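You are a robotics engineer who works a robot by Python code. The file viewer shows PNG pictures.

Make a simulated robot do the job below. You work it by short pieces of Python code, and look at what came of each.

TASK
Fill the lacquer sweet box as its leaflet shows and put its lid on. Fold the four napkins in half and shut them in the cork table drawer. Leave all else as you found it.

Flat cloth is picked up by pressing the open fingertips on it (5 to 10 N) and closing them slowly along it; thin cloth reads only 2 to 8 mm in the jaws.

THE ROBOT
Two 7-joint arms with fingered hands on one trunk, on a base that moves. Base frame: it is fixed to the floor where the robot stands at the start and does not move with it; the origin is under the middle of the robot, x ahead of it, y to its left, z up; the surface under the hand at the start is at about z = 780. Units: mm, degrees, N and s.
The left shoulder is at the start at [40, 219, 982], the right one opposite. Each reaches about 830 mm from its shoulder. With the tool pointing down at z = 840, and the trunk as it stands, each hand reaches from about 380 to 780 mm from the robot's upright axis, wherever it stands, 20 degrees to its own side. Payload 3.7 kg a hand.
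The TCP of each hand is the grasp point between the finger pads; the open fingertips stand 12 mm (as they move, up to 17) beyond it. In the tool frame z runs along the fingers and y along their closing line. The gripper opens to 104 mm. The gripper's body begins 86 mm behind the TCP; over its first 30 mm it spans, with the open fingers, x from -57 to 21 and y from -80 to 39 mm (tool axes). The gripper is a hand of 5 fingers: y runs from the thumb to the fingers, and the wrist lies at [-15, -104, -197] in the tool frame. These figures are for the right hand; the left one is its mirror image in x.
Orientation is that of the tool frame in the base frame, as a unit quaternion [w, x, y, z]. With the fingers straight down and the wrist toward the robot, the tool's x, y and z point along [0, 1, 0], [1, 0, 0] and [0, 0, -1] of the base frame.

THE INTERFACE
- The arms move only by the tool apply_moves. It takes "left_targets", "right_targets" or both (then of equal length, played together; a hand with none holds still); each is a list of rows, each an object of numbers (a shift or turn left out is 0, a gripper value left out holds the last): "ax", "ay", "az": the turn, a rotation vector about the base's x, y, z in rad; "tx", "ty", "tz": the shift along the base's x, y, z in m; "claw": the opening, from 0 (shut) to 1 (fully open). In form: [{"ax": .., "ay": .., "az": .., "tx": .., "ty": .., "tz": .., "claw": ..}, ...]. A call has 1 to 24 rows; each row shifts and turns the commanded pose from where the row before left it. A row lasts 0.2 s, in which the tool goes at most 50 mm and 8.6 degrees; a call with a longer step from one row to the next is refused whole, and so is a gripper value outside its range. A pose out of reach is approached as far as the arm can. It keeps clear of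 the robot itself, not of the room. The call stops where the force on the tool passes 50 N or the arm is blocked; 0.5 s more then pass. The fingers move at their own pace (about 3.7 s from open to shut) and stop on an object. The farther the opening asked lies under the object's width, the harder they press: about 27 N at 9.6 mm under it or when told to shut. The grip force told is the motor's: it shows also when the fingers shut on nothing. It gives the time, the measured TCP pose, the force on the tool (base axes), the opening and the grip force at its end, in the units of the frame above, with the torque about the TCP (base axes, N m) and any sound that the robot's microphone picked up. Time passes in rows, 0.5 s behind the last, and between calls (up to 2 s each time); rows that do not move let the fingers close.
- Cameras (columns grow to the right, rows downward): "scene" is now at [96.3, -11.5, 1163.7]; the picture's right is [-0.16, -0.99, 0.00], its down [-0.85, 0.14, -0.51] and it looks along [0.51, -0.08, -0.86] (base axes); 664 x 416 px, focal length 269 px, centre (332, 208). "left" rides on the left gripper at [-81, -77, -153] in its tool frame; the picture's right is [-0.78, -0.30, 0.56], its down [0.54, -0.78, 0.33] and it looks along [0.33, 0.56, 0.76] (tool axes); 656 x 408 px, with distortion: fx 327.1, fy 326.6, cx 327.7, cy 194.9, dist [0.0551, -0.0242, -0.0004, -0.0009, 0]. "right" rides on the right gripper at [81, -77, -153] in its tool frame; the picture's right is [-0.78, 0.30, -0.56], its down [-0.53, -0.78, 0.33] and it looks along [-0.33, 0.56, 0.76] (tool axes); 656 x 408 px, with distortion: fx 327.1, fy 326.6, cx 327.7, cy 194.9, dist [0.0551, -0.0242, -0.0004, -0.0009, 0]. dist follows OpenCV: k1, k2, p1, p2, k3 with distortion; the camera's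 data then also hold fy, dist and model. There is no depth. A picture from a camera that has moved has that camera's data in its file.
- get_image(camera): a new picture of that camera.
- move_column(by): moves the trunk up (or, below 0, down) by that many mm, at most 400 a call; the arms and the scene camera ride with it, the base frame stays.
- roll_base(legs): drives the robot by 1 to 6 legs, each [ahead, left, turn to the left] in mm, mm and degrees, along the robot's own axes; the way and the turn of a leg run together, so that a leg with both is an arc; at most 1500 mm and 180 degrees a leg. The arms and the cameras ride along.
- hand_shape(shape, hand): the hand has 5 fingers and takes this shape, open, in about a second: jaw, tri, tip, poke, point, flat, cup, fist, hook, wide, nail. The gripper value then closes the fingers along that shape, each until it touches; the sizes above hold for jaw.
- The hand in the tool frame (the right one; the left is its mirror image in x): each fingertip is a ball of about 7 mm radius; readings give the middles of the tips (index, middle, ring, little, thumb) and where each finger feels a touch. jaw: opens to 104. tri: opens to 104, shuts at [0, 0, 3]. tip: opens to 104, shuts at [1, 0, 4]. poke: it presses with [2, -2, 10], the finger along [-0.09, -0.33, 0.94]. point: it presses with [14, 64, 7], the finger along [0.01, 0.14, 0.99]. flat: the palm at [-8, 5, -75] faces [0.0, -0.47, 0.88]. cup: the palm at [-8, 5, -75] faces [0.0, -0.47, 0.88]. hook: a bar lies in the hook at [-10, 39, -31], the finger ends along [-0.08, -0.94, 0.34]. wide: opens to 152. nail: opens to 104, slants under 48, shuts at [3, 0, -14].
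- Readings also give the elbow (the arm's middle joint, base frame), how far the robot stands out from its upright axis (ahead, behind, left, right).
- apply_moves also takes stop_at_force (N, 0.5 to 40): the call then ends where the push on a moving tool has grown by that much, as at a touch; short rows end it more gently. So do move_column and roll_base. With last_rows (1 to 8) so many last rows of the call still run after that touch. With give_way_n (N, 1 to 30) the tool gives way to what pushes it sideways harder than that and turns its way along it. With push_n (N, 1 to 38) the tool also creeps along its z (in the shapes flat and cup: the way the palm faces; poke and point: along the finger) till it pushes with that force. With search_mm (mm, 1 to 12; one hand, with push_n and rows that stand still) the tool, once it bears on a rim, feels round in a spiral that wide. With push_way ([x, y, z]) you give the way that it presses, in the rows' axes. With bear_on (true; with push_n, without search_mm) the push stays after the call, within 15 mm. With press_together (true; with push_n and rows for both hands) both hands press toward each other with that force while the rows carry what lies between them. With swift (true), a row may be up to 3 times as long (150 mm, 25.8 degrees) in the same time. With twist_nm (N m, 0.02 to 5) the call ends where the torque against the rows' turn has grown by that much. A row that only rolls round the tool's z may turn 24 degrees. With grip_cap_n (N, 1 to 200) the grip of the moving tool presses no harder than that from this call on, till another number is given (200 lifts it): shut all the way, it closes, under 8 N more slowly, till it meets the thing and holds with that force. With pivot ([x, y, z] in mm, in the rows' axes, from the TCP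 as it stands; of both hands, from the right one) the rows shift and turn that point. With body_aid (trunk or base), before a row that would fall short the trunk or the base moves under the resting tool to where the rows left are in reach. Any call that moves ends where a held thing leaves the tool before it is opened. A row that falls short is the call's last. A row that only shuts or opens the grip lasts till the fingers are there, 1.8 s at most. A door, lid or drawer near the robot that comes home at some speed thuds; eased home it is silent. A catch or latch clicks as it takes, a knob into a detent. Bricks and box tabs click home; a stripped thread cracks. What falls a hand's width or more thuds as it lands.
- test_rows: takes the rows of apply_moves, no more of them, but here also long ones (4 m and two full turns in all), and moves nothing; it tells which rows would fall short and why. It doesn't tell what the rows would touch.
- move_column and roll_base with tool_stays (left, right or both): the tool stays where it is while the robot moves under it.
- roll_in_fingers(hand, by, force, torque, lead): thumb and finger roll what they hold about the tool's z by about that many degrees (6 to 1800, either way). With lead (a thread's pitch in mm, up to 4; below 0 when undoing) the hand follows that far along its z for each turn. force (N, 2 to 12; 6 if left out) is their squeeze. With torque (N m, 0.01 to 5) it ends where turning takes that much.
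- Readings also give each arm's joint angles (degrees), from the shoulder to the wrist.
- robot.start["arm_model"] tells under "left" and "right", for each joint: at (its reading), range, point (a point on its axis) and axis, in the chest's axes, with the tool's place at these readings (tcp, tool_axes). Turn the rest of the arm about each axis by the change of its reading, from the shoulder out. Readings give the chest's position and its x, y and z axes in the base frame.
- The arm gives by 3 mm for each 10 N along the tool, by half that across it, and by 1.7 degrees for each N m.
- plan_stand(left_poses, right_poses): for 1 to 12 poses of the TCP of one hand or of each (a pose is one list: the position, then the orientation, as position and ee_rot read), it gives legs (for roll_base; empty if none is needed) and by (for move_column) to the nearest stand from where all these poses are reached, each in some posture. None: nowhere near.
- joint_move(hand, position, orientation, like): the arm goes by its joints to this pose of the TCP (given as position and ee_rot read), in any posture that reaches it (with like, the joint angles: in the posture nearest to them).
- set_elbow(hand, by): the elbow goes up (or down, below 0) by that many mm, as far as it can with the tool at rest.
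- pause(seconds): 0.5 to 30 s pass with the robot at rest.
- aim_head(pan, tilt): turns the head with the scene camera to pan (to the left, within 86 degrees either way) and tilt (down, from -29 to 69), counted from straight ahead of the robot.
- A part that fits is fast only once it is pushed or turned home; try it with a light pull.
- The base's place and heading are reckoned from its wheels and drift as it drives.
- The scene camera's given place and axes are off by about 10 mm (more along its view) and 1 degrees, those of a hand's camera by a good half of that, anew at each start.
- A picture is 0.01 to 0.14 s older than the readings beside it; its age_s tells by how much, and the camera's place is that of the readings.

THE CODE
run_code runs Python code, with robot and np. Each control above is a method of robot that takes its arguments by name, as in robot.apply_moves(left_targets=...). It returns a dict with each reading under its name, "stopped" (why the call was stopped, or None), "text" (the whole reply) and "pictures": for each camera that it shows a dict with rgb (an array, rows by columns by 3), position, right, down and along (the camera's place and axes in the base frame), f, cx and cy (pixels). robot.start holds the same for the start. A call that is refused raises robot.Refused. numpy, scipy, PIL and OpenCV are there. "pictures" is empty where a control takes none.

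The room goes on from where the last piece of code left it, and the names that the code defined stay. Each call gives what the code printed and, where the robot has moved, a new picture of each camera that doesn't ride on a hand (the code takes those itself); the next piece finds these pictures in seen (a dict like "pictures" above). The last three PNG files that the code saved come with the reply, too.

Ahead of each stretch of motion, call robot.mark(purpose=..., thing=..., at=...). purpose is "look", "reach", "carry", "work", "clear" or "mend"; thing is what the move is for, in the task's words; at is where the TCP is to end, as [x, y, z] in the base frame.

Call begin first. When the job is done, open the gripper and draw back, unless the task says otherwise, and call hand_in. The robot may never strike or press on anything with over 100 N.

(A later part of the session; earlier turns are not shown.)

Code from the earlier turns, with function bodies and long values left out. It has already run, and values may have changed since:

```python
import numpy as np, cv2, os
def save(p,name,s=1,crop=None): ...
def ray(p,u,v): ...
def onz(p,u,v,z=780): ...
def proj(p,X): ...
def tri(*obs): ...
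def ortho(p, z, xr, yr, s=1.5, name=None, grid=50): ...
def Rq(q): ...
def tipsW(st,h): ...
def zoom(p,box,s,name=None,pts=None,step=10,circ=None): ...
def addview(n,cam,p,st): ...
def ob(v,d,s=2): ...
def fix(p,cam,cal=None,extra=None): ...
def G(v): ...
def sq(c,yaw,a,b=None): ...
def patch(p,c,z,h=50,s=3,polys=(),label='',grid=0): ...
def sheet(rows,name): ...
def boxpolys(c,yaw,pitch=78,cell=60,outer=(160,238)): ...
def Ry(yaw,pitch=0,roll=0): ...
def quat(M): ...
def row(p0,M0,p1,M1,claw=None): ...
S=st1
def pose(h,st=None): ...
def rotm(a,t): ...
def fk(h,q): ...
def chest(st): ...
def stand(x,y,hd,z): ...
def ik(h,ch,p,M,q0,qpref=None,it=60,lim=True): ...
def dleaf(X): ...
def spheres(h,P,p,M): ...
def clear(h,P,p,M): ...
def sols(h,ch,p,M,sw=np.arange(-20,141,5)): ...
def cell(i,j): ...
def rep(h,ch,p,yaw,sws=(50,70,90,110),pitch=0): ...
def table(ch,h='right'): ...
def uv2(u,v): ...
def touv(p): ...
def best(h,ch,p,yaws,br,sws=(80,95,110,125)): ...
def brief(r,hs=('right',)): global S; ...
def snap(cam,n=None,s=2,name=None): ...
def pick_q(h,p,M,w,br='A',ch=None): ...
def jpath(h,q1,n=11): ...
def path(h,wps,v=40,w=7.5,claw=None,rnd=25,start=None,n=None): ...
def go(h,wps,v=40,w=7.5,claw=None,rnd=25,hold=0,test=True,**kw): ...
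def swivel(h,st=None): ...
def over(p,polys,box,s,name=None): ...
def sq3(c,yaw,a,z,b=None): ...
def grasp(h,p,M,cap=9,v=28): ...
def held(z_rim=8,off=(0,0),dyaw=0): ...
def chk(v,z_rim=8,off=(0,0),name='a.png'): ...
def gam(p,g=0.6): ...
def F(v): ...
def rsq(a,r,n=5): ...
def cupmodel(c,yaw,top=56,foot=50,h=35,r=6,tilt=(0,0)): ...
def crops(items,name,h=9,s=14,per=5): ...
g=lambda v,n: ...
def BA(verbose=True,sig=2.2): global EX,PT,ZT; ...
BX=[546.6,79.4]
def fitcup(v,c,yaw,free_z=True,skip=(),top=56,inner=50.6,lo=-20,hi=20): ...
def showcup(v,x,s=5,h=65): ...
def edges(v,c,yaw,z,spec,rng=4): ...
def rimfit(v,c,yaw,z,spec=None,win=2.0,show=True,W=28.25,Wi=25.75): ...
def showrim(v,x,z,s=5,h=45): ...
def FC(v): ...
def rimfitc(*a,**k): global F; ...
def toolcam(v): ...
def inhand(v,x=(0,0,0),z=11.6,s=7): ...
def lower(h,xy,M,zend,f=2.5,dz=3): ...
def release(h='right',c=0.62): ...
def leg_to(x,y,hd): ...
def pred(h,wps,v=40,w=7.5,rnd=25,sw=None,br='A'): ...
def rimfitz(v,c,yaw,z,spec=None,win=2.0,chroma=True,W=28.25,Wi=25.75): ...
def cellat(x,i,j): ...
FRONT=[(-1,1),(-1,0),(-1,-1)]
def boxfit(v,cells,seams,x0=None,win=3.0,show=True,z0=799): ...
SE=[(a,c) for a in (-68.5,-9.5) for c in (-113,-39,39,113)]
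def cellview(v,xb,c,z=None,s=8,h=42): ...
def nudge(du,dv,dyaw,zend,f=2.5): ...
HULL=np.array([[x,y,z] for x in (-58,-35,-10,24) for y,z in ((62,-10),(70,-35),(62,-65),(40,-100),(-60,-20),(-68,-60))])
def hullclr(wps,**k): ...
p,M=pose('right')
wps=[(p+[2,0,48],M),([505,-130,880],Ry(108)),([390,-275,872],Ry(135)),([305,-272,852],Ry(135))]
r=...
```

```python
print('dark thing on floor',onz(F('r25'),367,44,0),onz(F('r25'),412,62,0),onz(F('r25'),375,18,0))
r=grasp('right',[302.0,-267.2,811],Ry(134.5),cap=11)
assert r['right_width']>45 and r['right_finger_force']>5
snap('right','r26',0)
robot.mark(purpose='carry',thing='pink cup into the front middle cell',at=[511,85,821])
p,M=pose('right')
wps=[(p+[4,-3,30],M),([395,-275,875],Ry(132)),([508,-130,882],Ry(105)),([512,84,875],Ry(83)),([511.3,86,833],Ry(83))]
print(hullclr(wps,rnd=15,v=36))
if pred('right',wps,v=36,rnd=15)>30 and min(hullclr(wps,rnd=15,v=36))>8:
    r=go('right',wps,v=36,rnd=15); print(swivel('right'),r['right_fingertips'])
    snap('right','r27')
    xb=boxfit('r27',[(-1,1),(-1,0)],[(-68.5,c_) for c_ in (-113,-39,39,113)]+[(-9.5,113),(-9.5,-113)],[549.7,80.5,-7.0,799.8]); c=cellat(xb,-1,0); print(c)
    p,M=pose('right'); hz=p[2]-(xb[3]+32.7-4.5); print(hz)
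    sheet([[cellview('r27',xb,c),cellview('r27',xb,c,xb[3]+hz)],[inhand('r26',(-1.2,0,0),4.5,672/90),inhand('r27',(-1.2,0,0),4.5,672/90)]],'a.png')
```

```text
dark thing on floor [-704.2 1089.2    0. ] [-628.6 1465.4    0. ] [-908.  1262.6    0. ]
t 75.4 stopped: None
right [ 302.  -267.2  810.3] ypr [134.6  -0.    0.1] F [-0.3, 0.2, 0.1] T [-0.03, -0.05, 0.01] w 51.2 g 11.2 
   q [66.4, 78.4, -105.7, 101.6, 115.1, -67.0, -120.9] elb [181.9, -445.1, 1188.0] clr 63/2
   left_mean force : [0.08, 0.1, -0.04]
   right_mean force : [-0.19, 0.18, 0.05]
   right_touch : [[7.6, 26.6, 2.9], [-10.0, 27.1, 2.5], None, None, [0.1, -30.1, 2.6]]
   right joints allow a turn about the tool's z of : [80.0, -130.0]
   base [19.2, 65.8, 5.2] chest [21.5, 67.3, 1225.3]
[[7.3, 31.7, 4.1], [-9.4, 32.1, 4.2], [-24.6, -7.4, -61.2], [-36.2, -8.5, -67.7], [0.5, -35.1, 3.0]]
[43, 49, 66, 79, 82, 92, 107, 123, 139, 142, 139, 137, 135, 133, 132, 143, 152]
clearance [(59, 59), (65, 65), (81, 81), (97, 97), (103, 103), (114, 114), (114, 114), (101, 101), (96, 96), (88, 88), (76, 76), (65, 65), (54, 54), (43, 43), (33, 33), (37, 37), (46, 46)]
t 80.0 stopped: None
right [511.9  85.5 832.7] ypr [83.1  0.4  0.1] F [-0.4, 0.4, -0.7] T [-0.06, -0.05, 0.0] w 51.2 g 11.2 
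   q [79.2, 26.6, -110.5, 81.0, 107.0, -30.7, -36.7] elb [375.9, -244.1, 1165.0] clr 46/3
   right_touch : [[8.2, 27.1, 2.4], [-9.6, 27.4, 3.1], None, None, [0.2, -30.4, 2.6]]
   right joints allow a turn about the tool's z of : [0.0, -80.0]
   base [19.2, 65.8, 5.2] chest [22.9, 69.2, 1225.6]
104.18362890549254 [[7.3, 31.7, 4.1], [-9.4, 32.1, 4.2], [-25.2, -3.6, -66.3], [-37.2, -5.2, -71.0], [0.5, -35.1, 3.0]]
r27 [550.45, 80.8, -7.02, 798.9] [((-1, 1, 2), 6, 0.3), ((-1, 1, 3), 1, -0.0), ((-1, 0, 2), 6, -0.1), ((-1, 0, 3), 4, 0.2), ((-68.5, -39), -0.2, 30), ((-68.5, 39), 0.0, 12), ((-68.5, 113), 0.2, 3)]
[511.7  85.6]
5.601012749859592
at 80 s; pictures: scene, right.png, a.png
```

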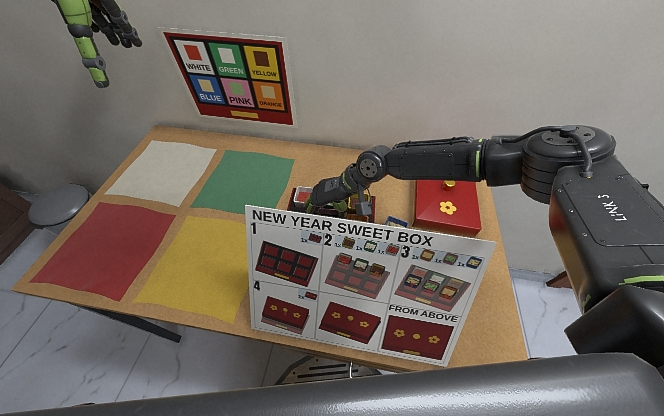

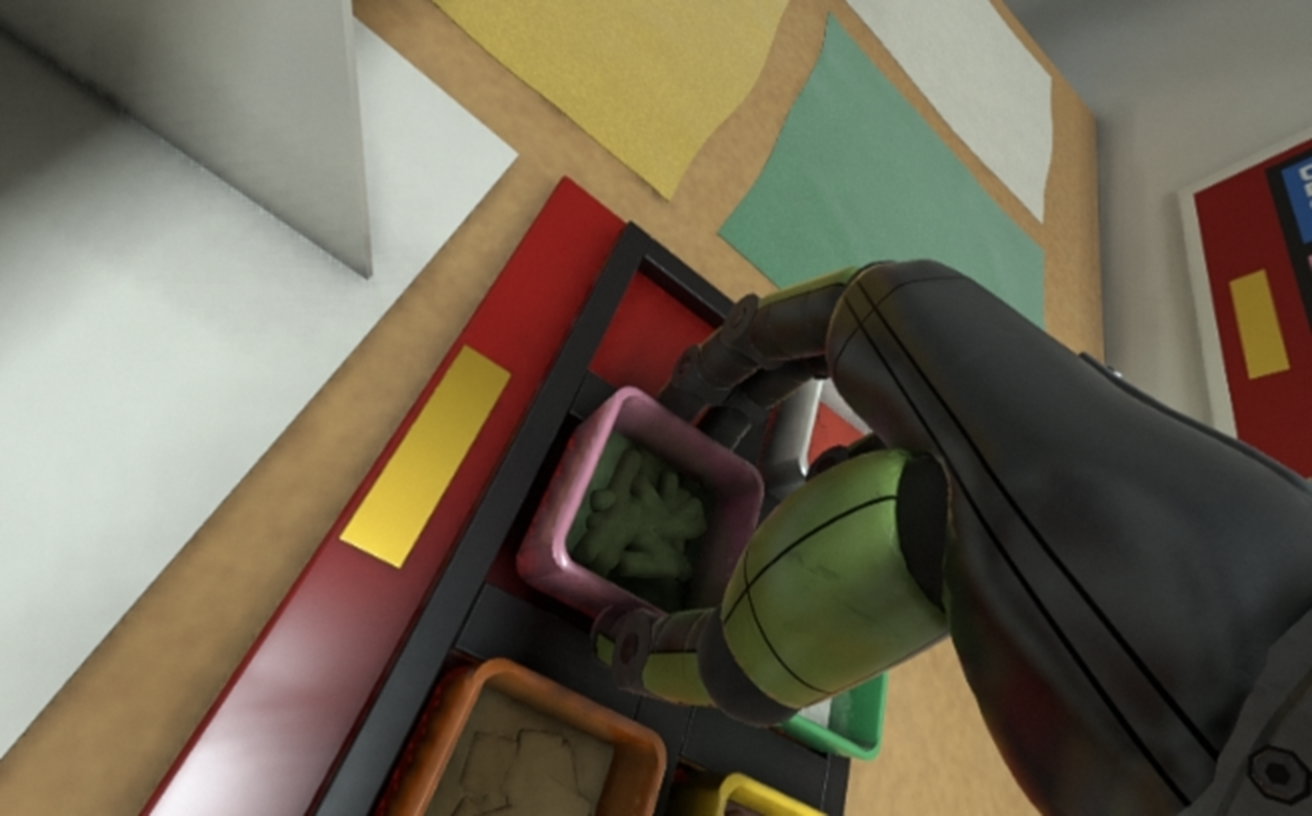

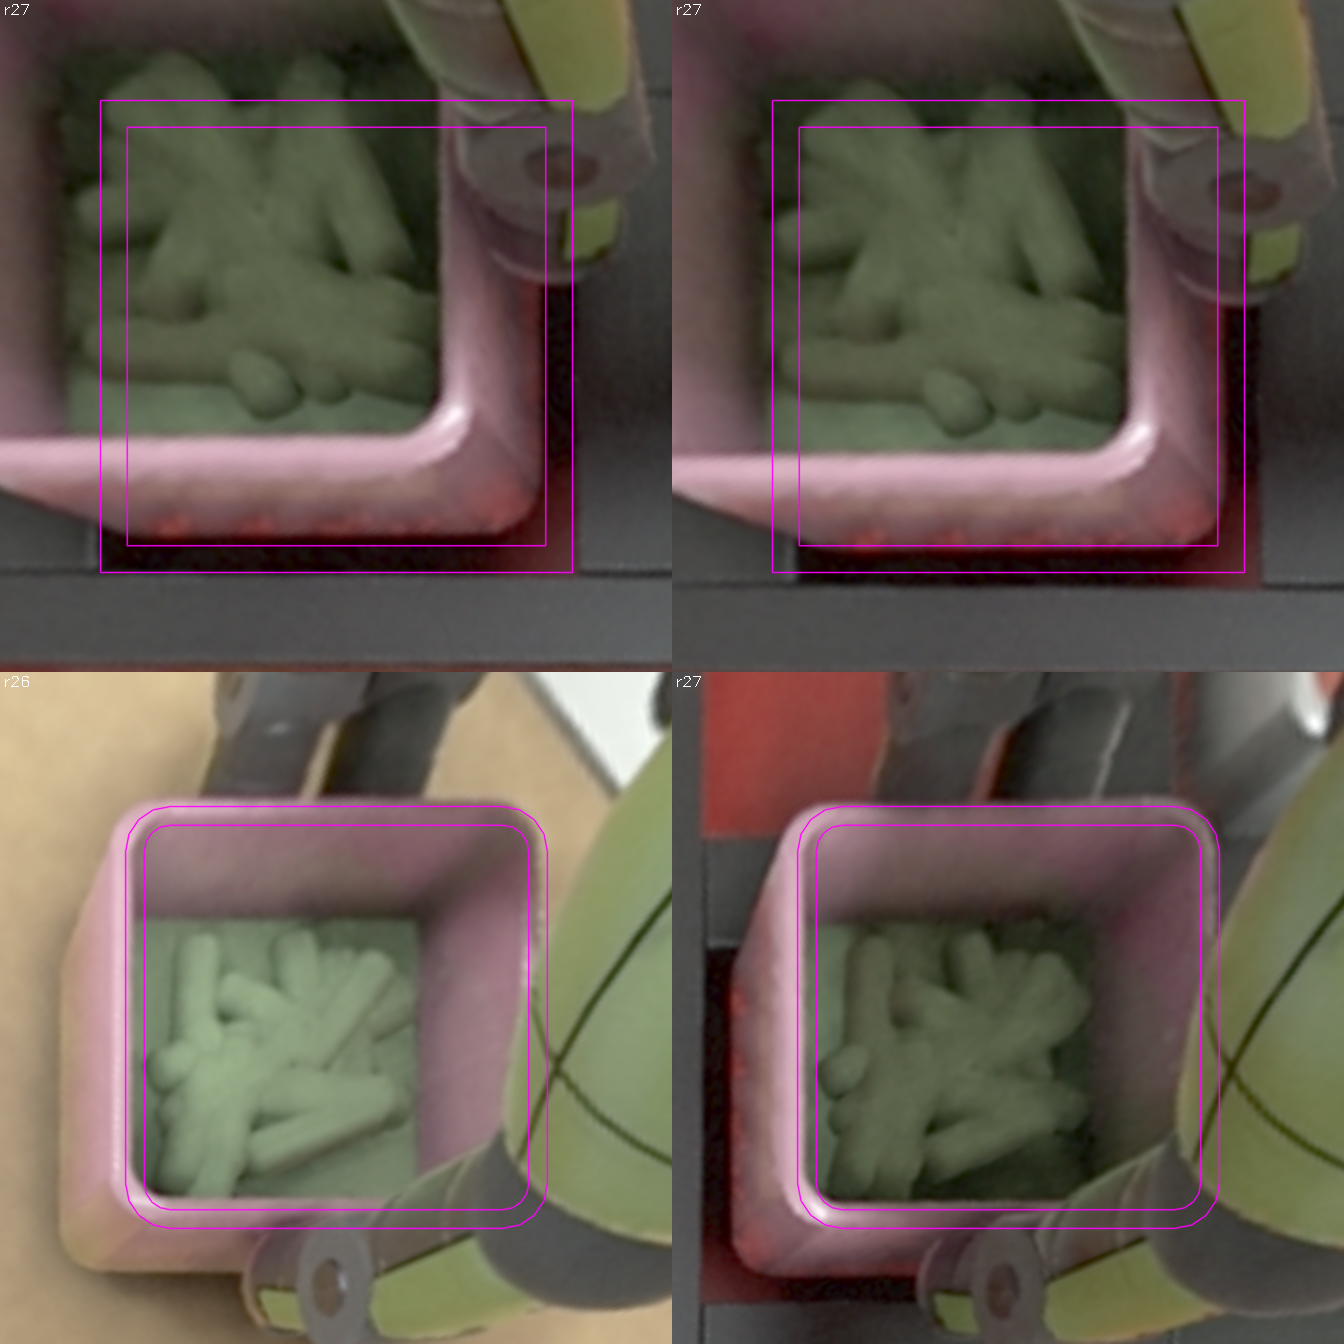

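```python
p,M=pose('right')
r=lower('right',p[:2]+[0.3,0.3],M,812,dz=2)
snap('right','r28');
```

```text
t 81.8 stopped: stopped in row 7 (right hand): the force on the tool changed by as much as was asked; the commanded pose now lies on the row's line, as far along as the tool got
right [512.5  86.4 820.1] ypr [83.1  0.4  0.1] F [-0.1, 0.2, -0.4] T [-0.03, -0.03, 0.0] w 51.2 g 10.7 
   q [77.1, 25.9, -109.8, 79.2, 106.8, -30.5, -38.1] elb [375.0, -240.9, 1154.0] clr 53/3
   right_touch : [[7.9, 27.3, 2.7], [-9.3, 27.3, 3.3], None, None, [0.0, -31.7, 3.1]]
   right joints allow a turn about the tool's z of : [0.0, -70.0]
   stopped in row 7 (right hand) : the force on the tool changed by as much as was asked; the commanded pose now lies on the row's line, as far along as the tool got
   base [19.2, 65.8, 5.2] chest [23.1, 69.4, 1225.6]
at 82 s; pictures: scene, right.png
```

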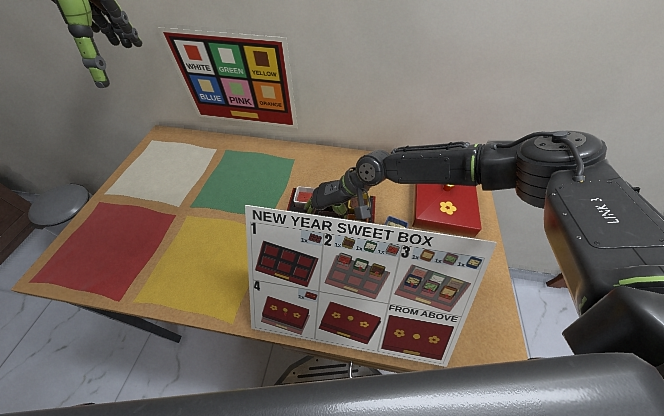

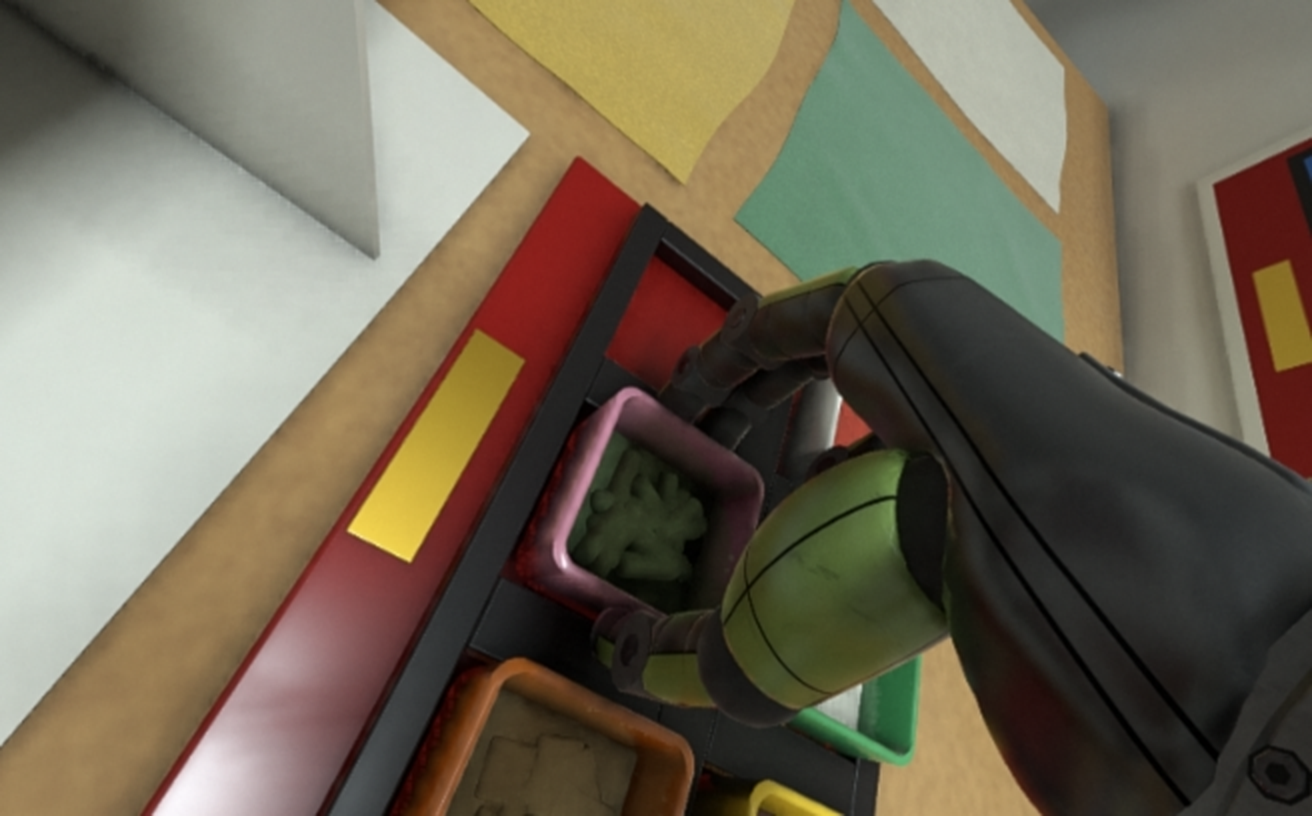

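```python
robot.mark(purpose='clear',thing='pink cup',at=[513,86,865])
release(c=0.565); print(S['right_fingertips'])
snap('right','r29',0)
robot.mark(purpose='reach',thing='blue cup of sweets',at=[495,-98,812])
p,M=pose('right')
wps=[(p+[0,0.5,30],M),(p+[3,-15,42],M),([500,-80,863],Ry(68)),([496,-98,852],Ry(64.6))]
if pred('right',wps,v=35,rnd=10)>25:
    r=go('right',wps,v=35,rnd=10,claw=lambda t:0.565 if t<0.3 else 0.66); print(swivel('right'))
    snap('right','r30')
    xbl=rimfitz('r30',[495,-99],-25.4,817,{0:(0,20),1:(-20,20),2:(-20,20),3:(-20,10)},win=2.5)
    sheet([[showrim('r30',xbl[:3],xbl[3],6),zoom(F('r29'),(240,170,420,350),3)]],'a.png')
```

```text
t 82.9 stopped: None
right [512.3  86.3 820.5] ypr [83.1  0.4  0.1] F [-0.3, 0.0, 0.0] T [-0.02, -0.04, 0.0] w 58.6 g 0.0 
   q [77.2, 25.9, -109.8, 79.2, 106.8, -30.5, -38.1] elb [375.1, -241.2, 1155.1] clr 53/3
   left_mean force : [-0.06, 0.12, -0.15]
   right_mean force : [-0.18, 0.13, -0.23]
   right joints allow a turn about the tool's z of : [0.0, -70.0]
   base [19.2, 65.8, 5.2] chest [22.8, 69.2, 1225.6]
[[9.0, 36.5, 3.9], [-8.5, 35.7, 3.9], [-25.1, -6.7, -61.3], [-36.5, -7.8, -66.9], [0.2, -39.1, 3.2]]
clearance [(45, 45), (38, 38), (35, 35), (33, 33), (31, 31), (30, 30), (29, 29), (29, 29)]
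t 85.6 stopped: None
right [495.2 -97.3 851.5] ypr [64.8 -0.5 -0.2] F [-0.3, 0.4, -0.2] T [-0.04, -0.05, -0.02] w 67.6 g 0.1 
   q [84.6, 57.2, -116.7, 100.1, 99.9, -24.2, -28.3] elb [287.9, -384.9, 1199.0] clr 29/3
   right joints allow a turn about the tool's z of : [0.0, -160.0]
   base [19.2, 65.8, 5.2] chest [22.1, 68.1, 1225.3]
110.03051621202181
r30 [493.7, -100.1, -20.99, 818.72] [(0, 5, -0.4), (1, 8, 1.0), (2, 10, -0.7), (3, 7, 0.4)]
at 86 s; pictures: scene, right.png, a.png
```

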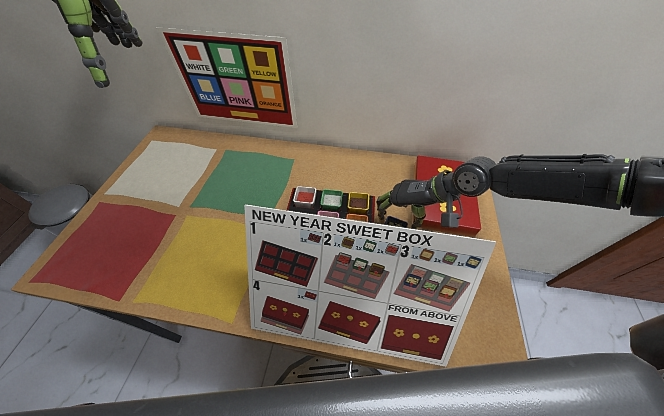

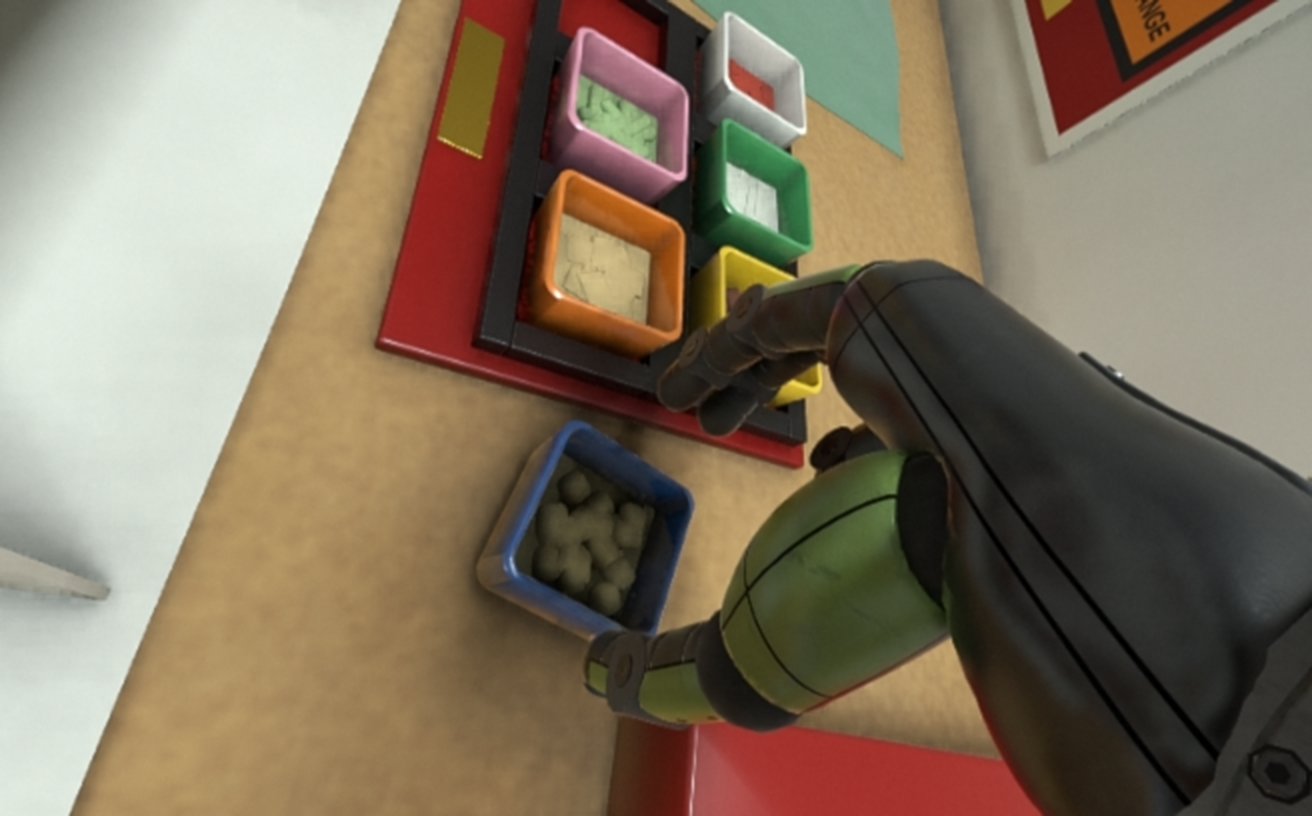

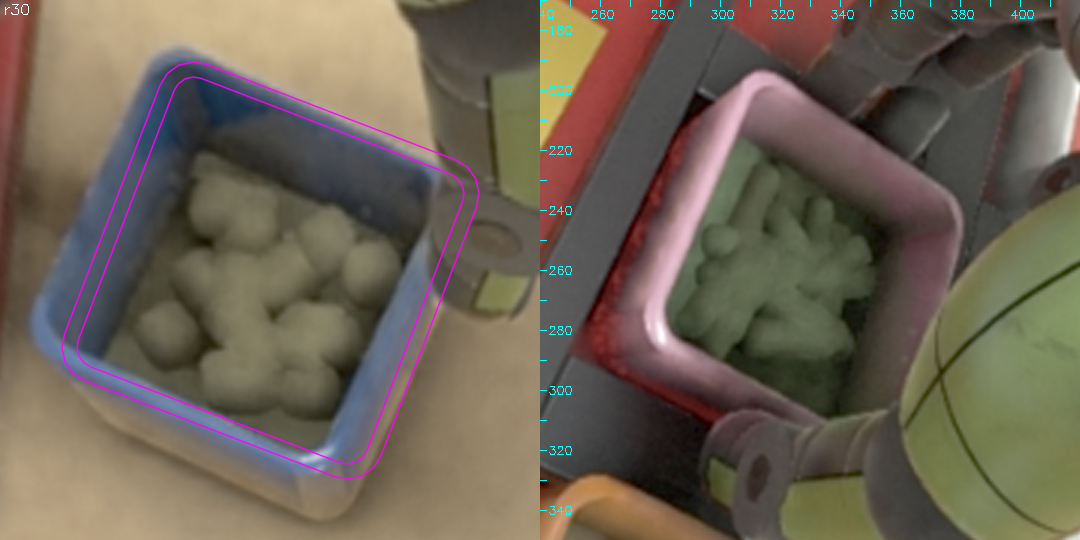

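```python
xbl=rimfitz('r30',[495.2,-95.5],-25.4,817,{0:(0,20),1:(-20,20),2:(-20,20),3:(-20,10)},win=1.5)
xb=np.array([549.8,80.5,-7,799.5])
x1=rimfitz('r30',cellat(xb,-1,0),-7,823,win=2); x2=rimfitz('r30',cellat(xb,-1,-1),-7,823,win=2)
sheet([[showrim('r30',xbl[:3],xbl[3],5),showrim('r30',x1[:3],x1[3],5),showrim('r30',x2[:3],x2[3],5)]],'a.png')
```

```text
r30 [499.31, -93.97, -25.89, 812.64] [(0, 5, -0.2), (1, 10, 0.3), (2, 10, -0.1), (3, 7, 0.1)]
r30 [507.72, 77.82, -5.43, 830.05] [(0, 9, 0.7), (1, 10, -0.3), (2, 10, 0.2), (3, 10, -0.2)]
r30 [497.43, 1.26, -6.54, 831.66] [(0, 9, 0.2), (1, 10, -0.2), (2, 10, 0.1), (3, 3, -0.2)]
at 86 s; pictures: a.png
```

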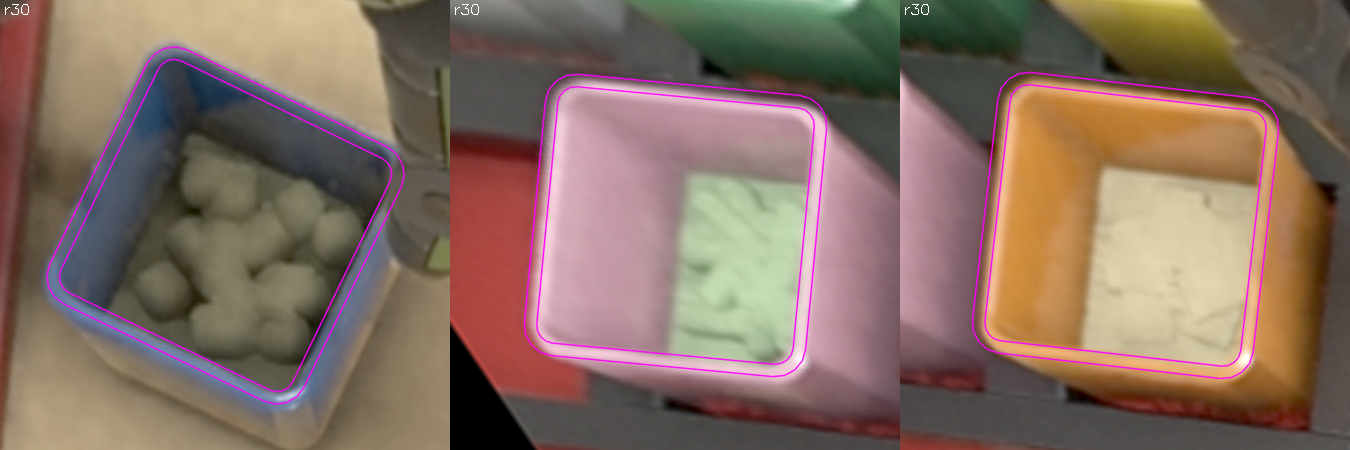

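```python
r=grasp('right',[497.6,-93.7,812],Ry(64.2),cap=11)
assert r['right_width']>45 and r['right_finger_force']>5
robot.mark(purpose='carry',thing='blue cup into the front left cell',at=[521,164,820])
p,M=pose('right')
wps=[(p+[3,-2,30],M),([520,-85,878],Ry(72)),([524,162,878],Ry(83)),([521.6,164,833],Ry(83))]
if pred('right',wps,v=36,rnd=15)>25:
    r=go('right',wps,v=36,rnd=15); print(swivel('right'),r['right_fingertips'])
    snap('right','r31')
    xb=boxfit('r31',[(-1,1)],[(-68.5,c_) for c_ in (-39,39,113)]+[(-9.5,39),(9.5,39)],[550.4,80.8,-7.0,799]); c=cellat(xb,-1,1); print(c)
    p,M=pose('right'); hz=p[2]-(xb[3]+32.7-5); print(hz)
    sheet([[cellview('r31',xb,c),cellview('r31',xb,c,xb[3]+hz)],[inhand('r31',(-1.2,0,0),5,672/90)]],'a.png')
```

```text
t 88.0 stopped: None
right [497.6 -93.9 811.4] ypr [63.8  0.2  0.1] F [-0.2, 0.1, 0.1] T [-0.02, -0.03, 0.0] w 51.4 g 10.8 
   q [79.2, 53.4, -116.6, 95.0, 99.0, -20.7, -28.5] elb [300.0, -371.0, 1179.1] clr 50/3
   left_mean force : [-0.1, 0.04, -0.03]
   right_mean force : [-0.25, 0.1, 0.08]
   right_touch : [[7.7, 28.0, 3.7], [-9.3, 27.9, 2.5], None, None, [0.2, -30.6, 3.3]]
   right joints allow a turn about the tool's z of : [0.0, -150.0]
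   base [19.2, 65.8, 5.2] chest [22.3, 68.2, 1225.3]
[[8.0, 32.1, 4.3], [-8.8, 32.4, 4.1], [-25.0, -7.0, -61.9], [-35.6, -8.5, -67.3], [0.0, -34.8, 2.3]]
clearance [(44, 44), (40, 40), (49, 49), (46, 46), (43, 43), (40, 40), (37, 37), (34, 34), (32, 32), (29, 29), (36, 36), (44, 44)]
t 91.4 stopped: None
right [521.9 163.3 832.6] ypr [82.9 -0.1  0.1] F [-0.1, 0.3, -0.8] T [-0.04, 0.0, 0.02] w 51.0 g 11.2 
   q [77.5, 13.8, -108.6, 69.7, 106.9, -31.9, -33.6] elb [386.9, -174.9, 1154.1] clr 44/3
   right_touch : [[8.3, 27.4, 4.1], [-9.4, 28.2, 4.9], None, None, [-0.4, -29.8, 3.1]]
   right joints allow a turn about the tool's z of : [0.0, -50.0]
   base [19.2, 65.8, 5.2] chest [23.2, 69.7, 1226.6]
101.53718922823246 [[8.0, 32.1, 4.3], [-8.8, 32.4, 4.1], [-25.4, -4.5, -64.9], [-37.5, -4.4, -70.9], [-0.7, -35.1, 2.6]]
r31 [549.24, 80.02, -7.12, 801.35] [((-1, 1, 2), 6, -0.0), ((-1, 1, 3), 6, 0.1), ((-68.5, 39), -0.2, 21), ((-68.5, 113), 0.0, 8), ((-9.5, 39), 0.1, 9), ((9.5, 39), 0.0, 4)]
[520.2 162.3]
3.5526229358837327
at 91 s; pictures: scene, right.png, a.png
```

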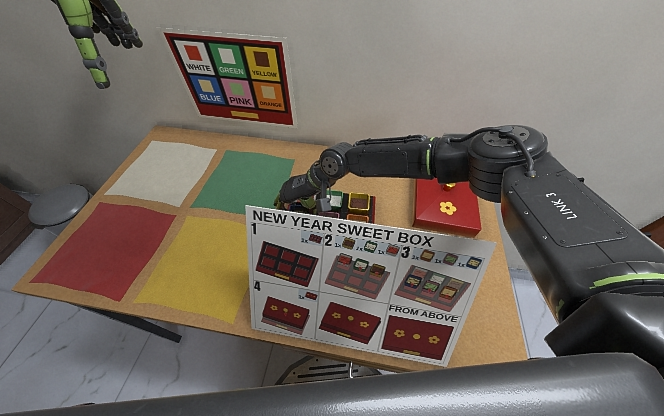

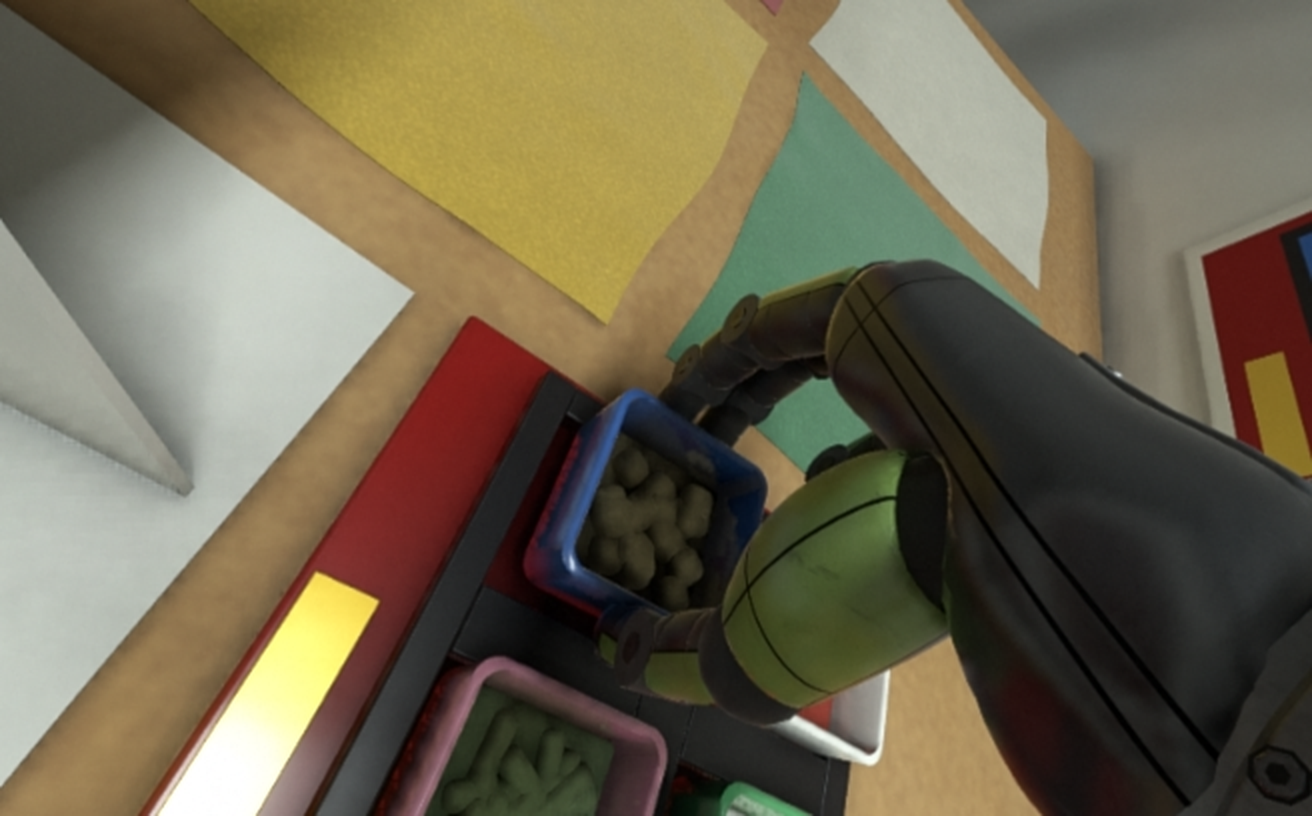

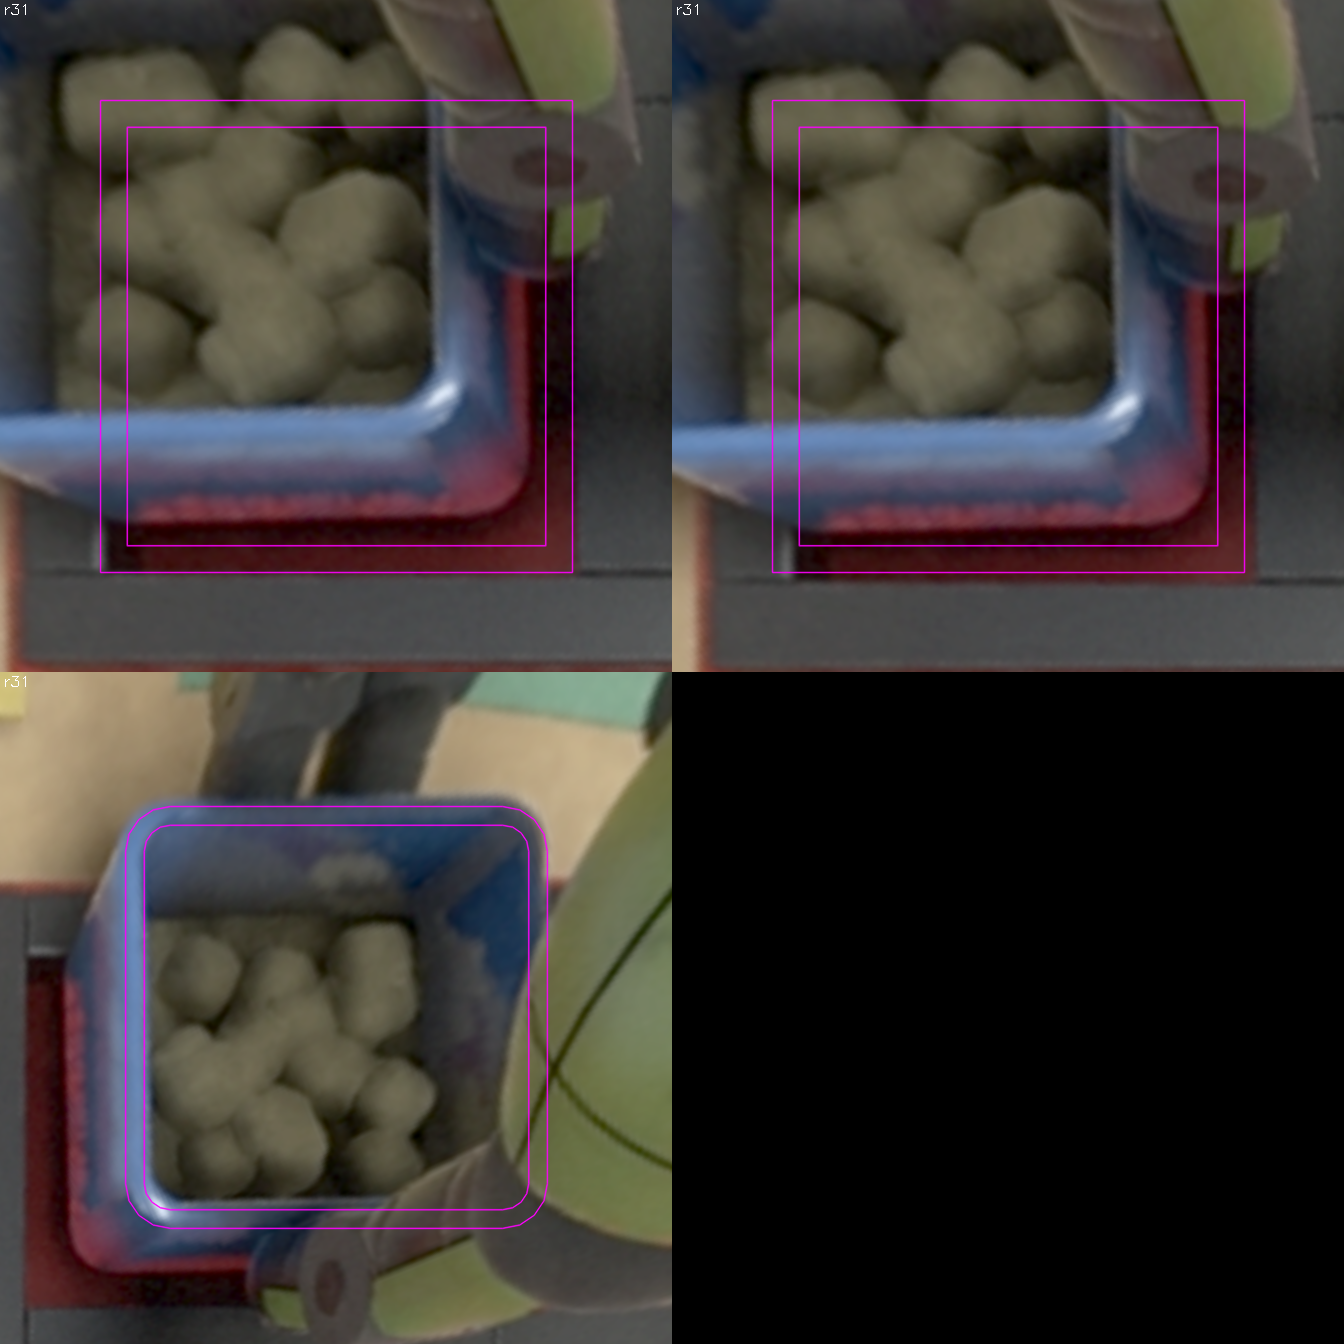

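```python
p,M=pose('right')
r=lower('right',p[:2]+[-2.4,-0.9],Ry(82.1),813,dz=1)
snap('right','r32');
```

```text
t 93.3 stopped: stopped in row 7 (right hand): the force on the tool changed by as much as was asked; the commanded pose now lies on the row's line, as far along as the tool got
right [519.5 162.  819.7] ypr [82.4  0.   0.2] F [-0.1, 0.4, 0.1] T [-0.05, -0.04, 0.0] w 51.0 g 10.4 
   q [76.0, 13.7, -108.7, 69.0, 105.8, -30.9, -33.3] elb [385.0, -174.0, 1145.0] clr 48/3
   right_touch : [[8.0, 26.4, 4.0], [-8.4, 27.6, 4.2], None, None, [-1.2, -29.6, 2.9]]
   right joints allow a turn about the tool's z of : [0.0, -50.0]
   stopped in row 7 (right hand) : the force on the tool changed by as much as was asked; the commanded pose now lies on the row's line, as far along as the tool got
   base [19.2, 65.8, 5.2] chest [23.3, 69.8, 1226.6]
at 93 s; pictures: scene, right.png
```

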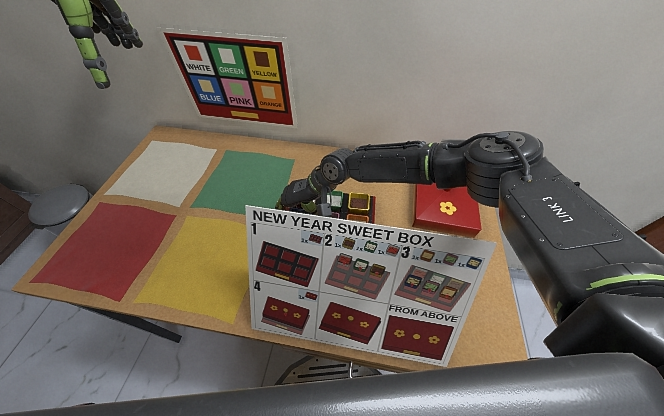

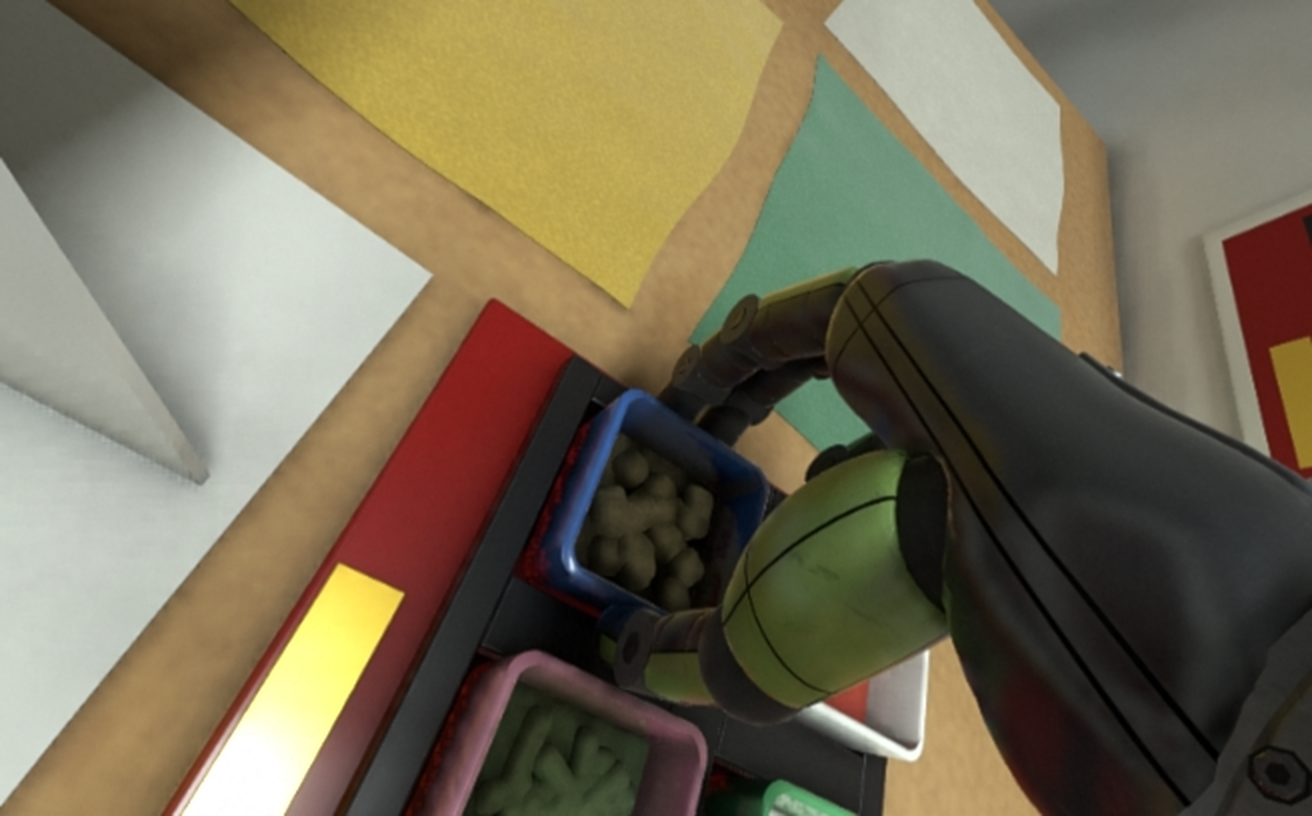

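```python
robot.mark(purpose='clear',thing='blue cup',at=[521,163,865])
release(c=0.565)
robot.mark(purpose='reach',thing='lid of the sweet box',at=[617,-260,842])
p,M=pose('right')
wps=[(p+[1,0.5,30],M),(p+[12,-15,55],M),([575,-60,910],Ry(55))]
if pred('right',wps,v=40,rnd=10)>25:
    r=go('right',wps,v=40,rnd=10); print(swivel('right'))
    snap('right','r33')
    xb=boxfit('r33',[],[(a,c_) for a in (-68.5,-9.5,9.5) for c_ in (-113,-39,39)],[549.5,80,-7.0,800])
    sheet([[patch(F('r33'),BX,xb[3]+23.4,135,4.5,[sq(cellat(xb,i,j),xb[2],56.5) for i in (1,-1) for j in (1,0,-1)],'r33')]],'a.png')
```

```text
t 95.2 stopped: None
right [519.2 163.  820.1] ypr [82.4  0.   0.2] F [-0.4, 0.1, -0.2] T [-0.01, -0.05, -0.01] w 59.4 g 0.1 
   q [76.0, 13.5, -108.6, 68.9, 105.8, -31.0, -33.2] elb [386.1, -174.0, 1144.9] clr 48/3
   left_mean force : [0.11, 0.06, -0.08]
   right_mean force : [-0.21, 0.24, 0.09]
   right joints allow a turn about the tool's z of : [0.0, -50.0]
   base [19.2, 65.8, 5.2] chest [23.0, 69.8, 1226.6]
clearance [(38, 38), (37, 37), (44, 44), (52, 52), (61, 61), (71, 71), (82, 82), (88, 88)]
t 97.8 stopped: None
right [574.2 -60.  910.2] ypr [54.8  0.1 -0.1] F [-0.1, 0.3, 0.0] T [-0.03, -0.02, -0.01] w 58.8 g 0.1 
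   q [93.1, 46.4, -116.4, 90.5, 99.5, -29.2, -11.7] elb [330.8, -341.0, 1228.2] clr 87/3
   right joints allow a turn about the tool's z of : [0.0, -100.0]
   base [19.2, 65.8, 5.2] chest [22.7, 68.2, 1224.4]
109.52294195156956
r33 [555.24, 122.2, -7.33, 798.29] [((-68.5, -113), 0.1, 37), ((-68.5, -39), 1.0, 8), ((-68.5, 39), 0.7, 8), ((-9.5, -113), 2.6, 4), ((-9.5, -39), -0.5, 8), ((-9.5, 39), -0.9, 12), ((9.5, -113), -1.0, 8), ((9.5, -39), 0.1, 19), ((9.5, 39), 0.3, 13)]
at 98 s; pictures: scene, right.png, a.png
```

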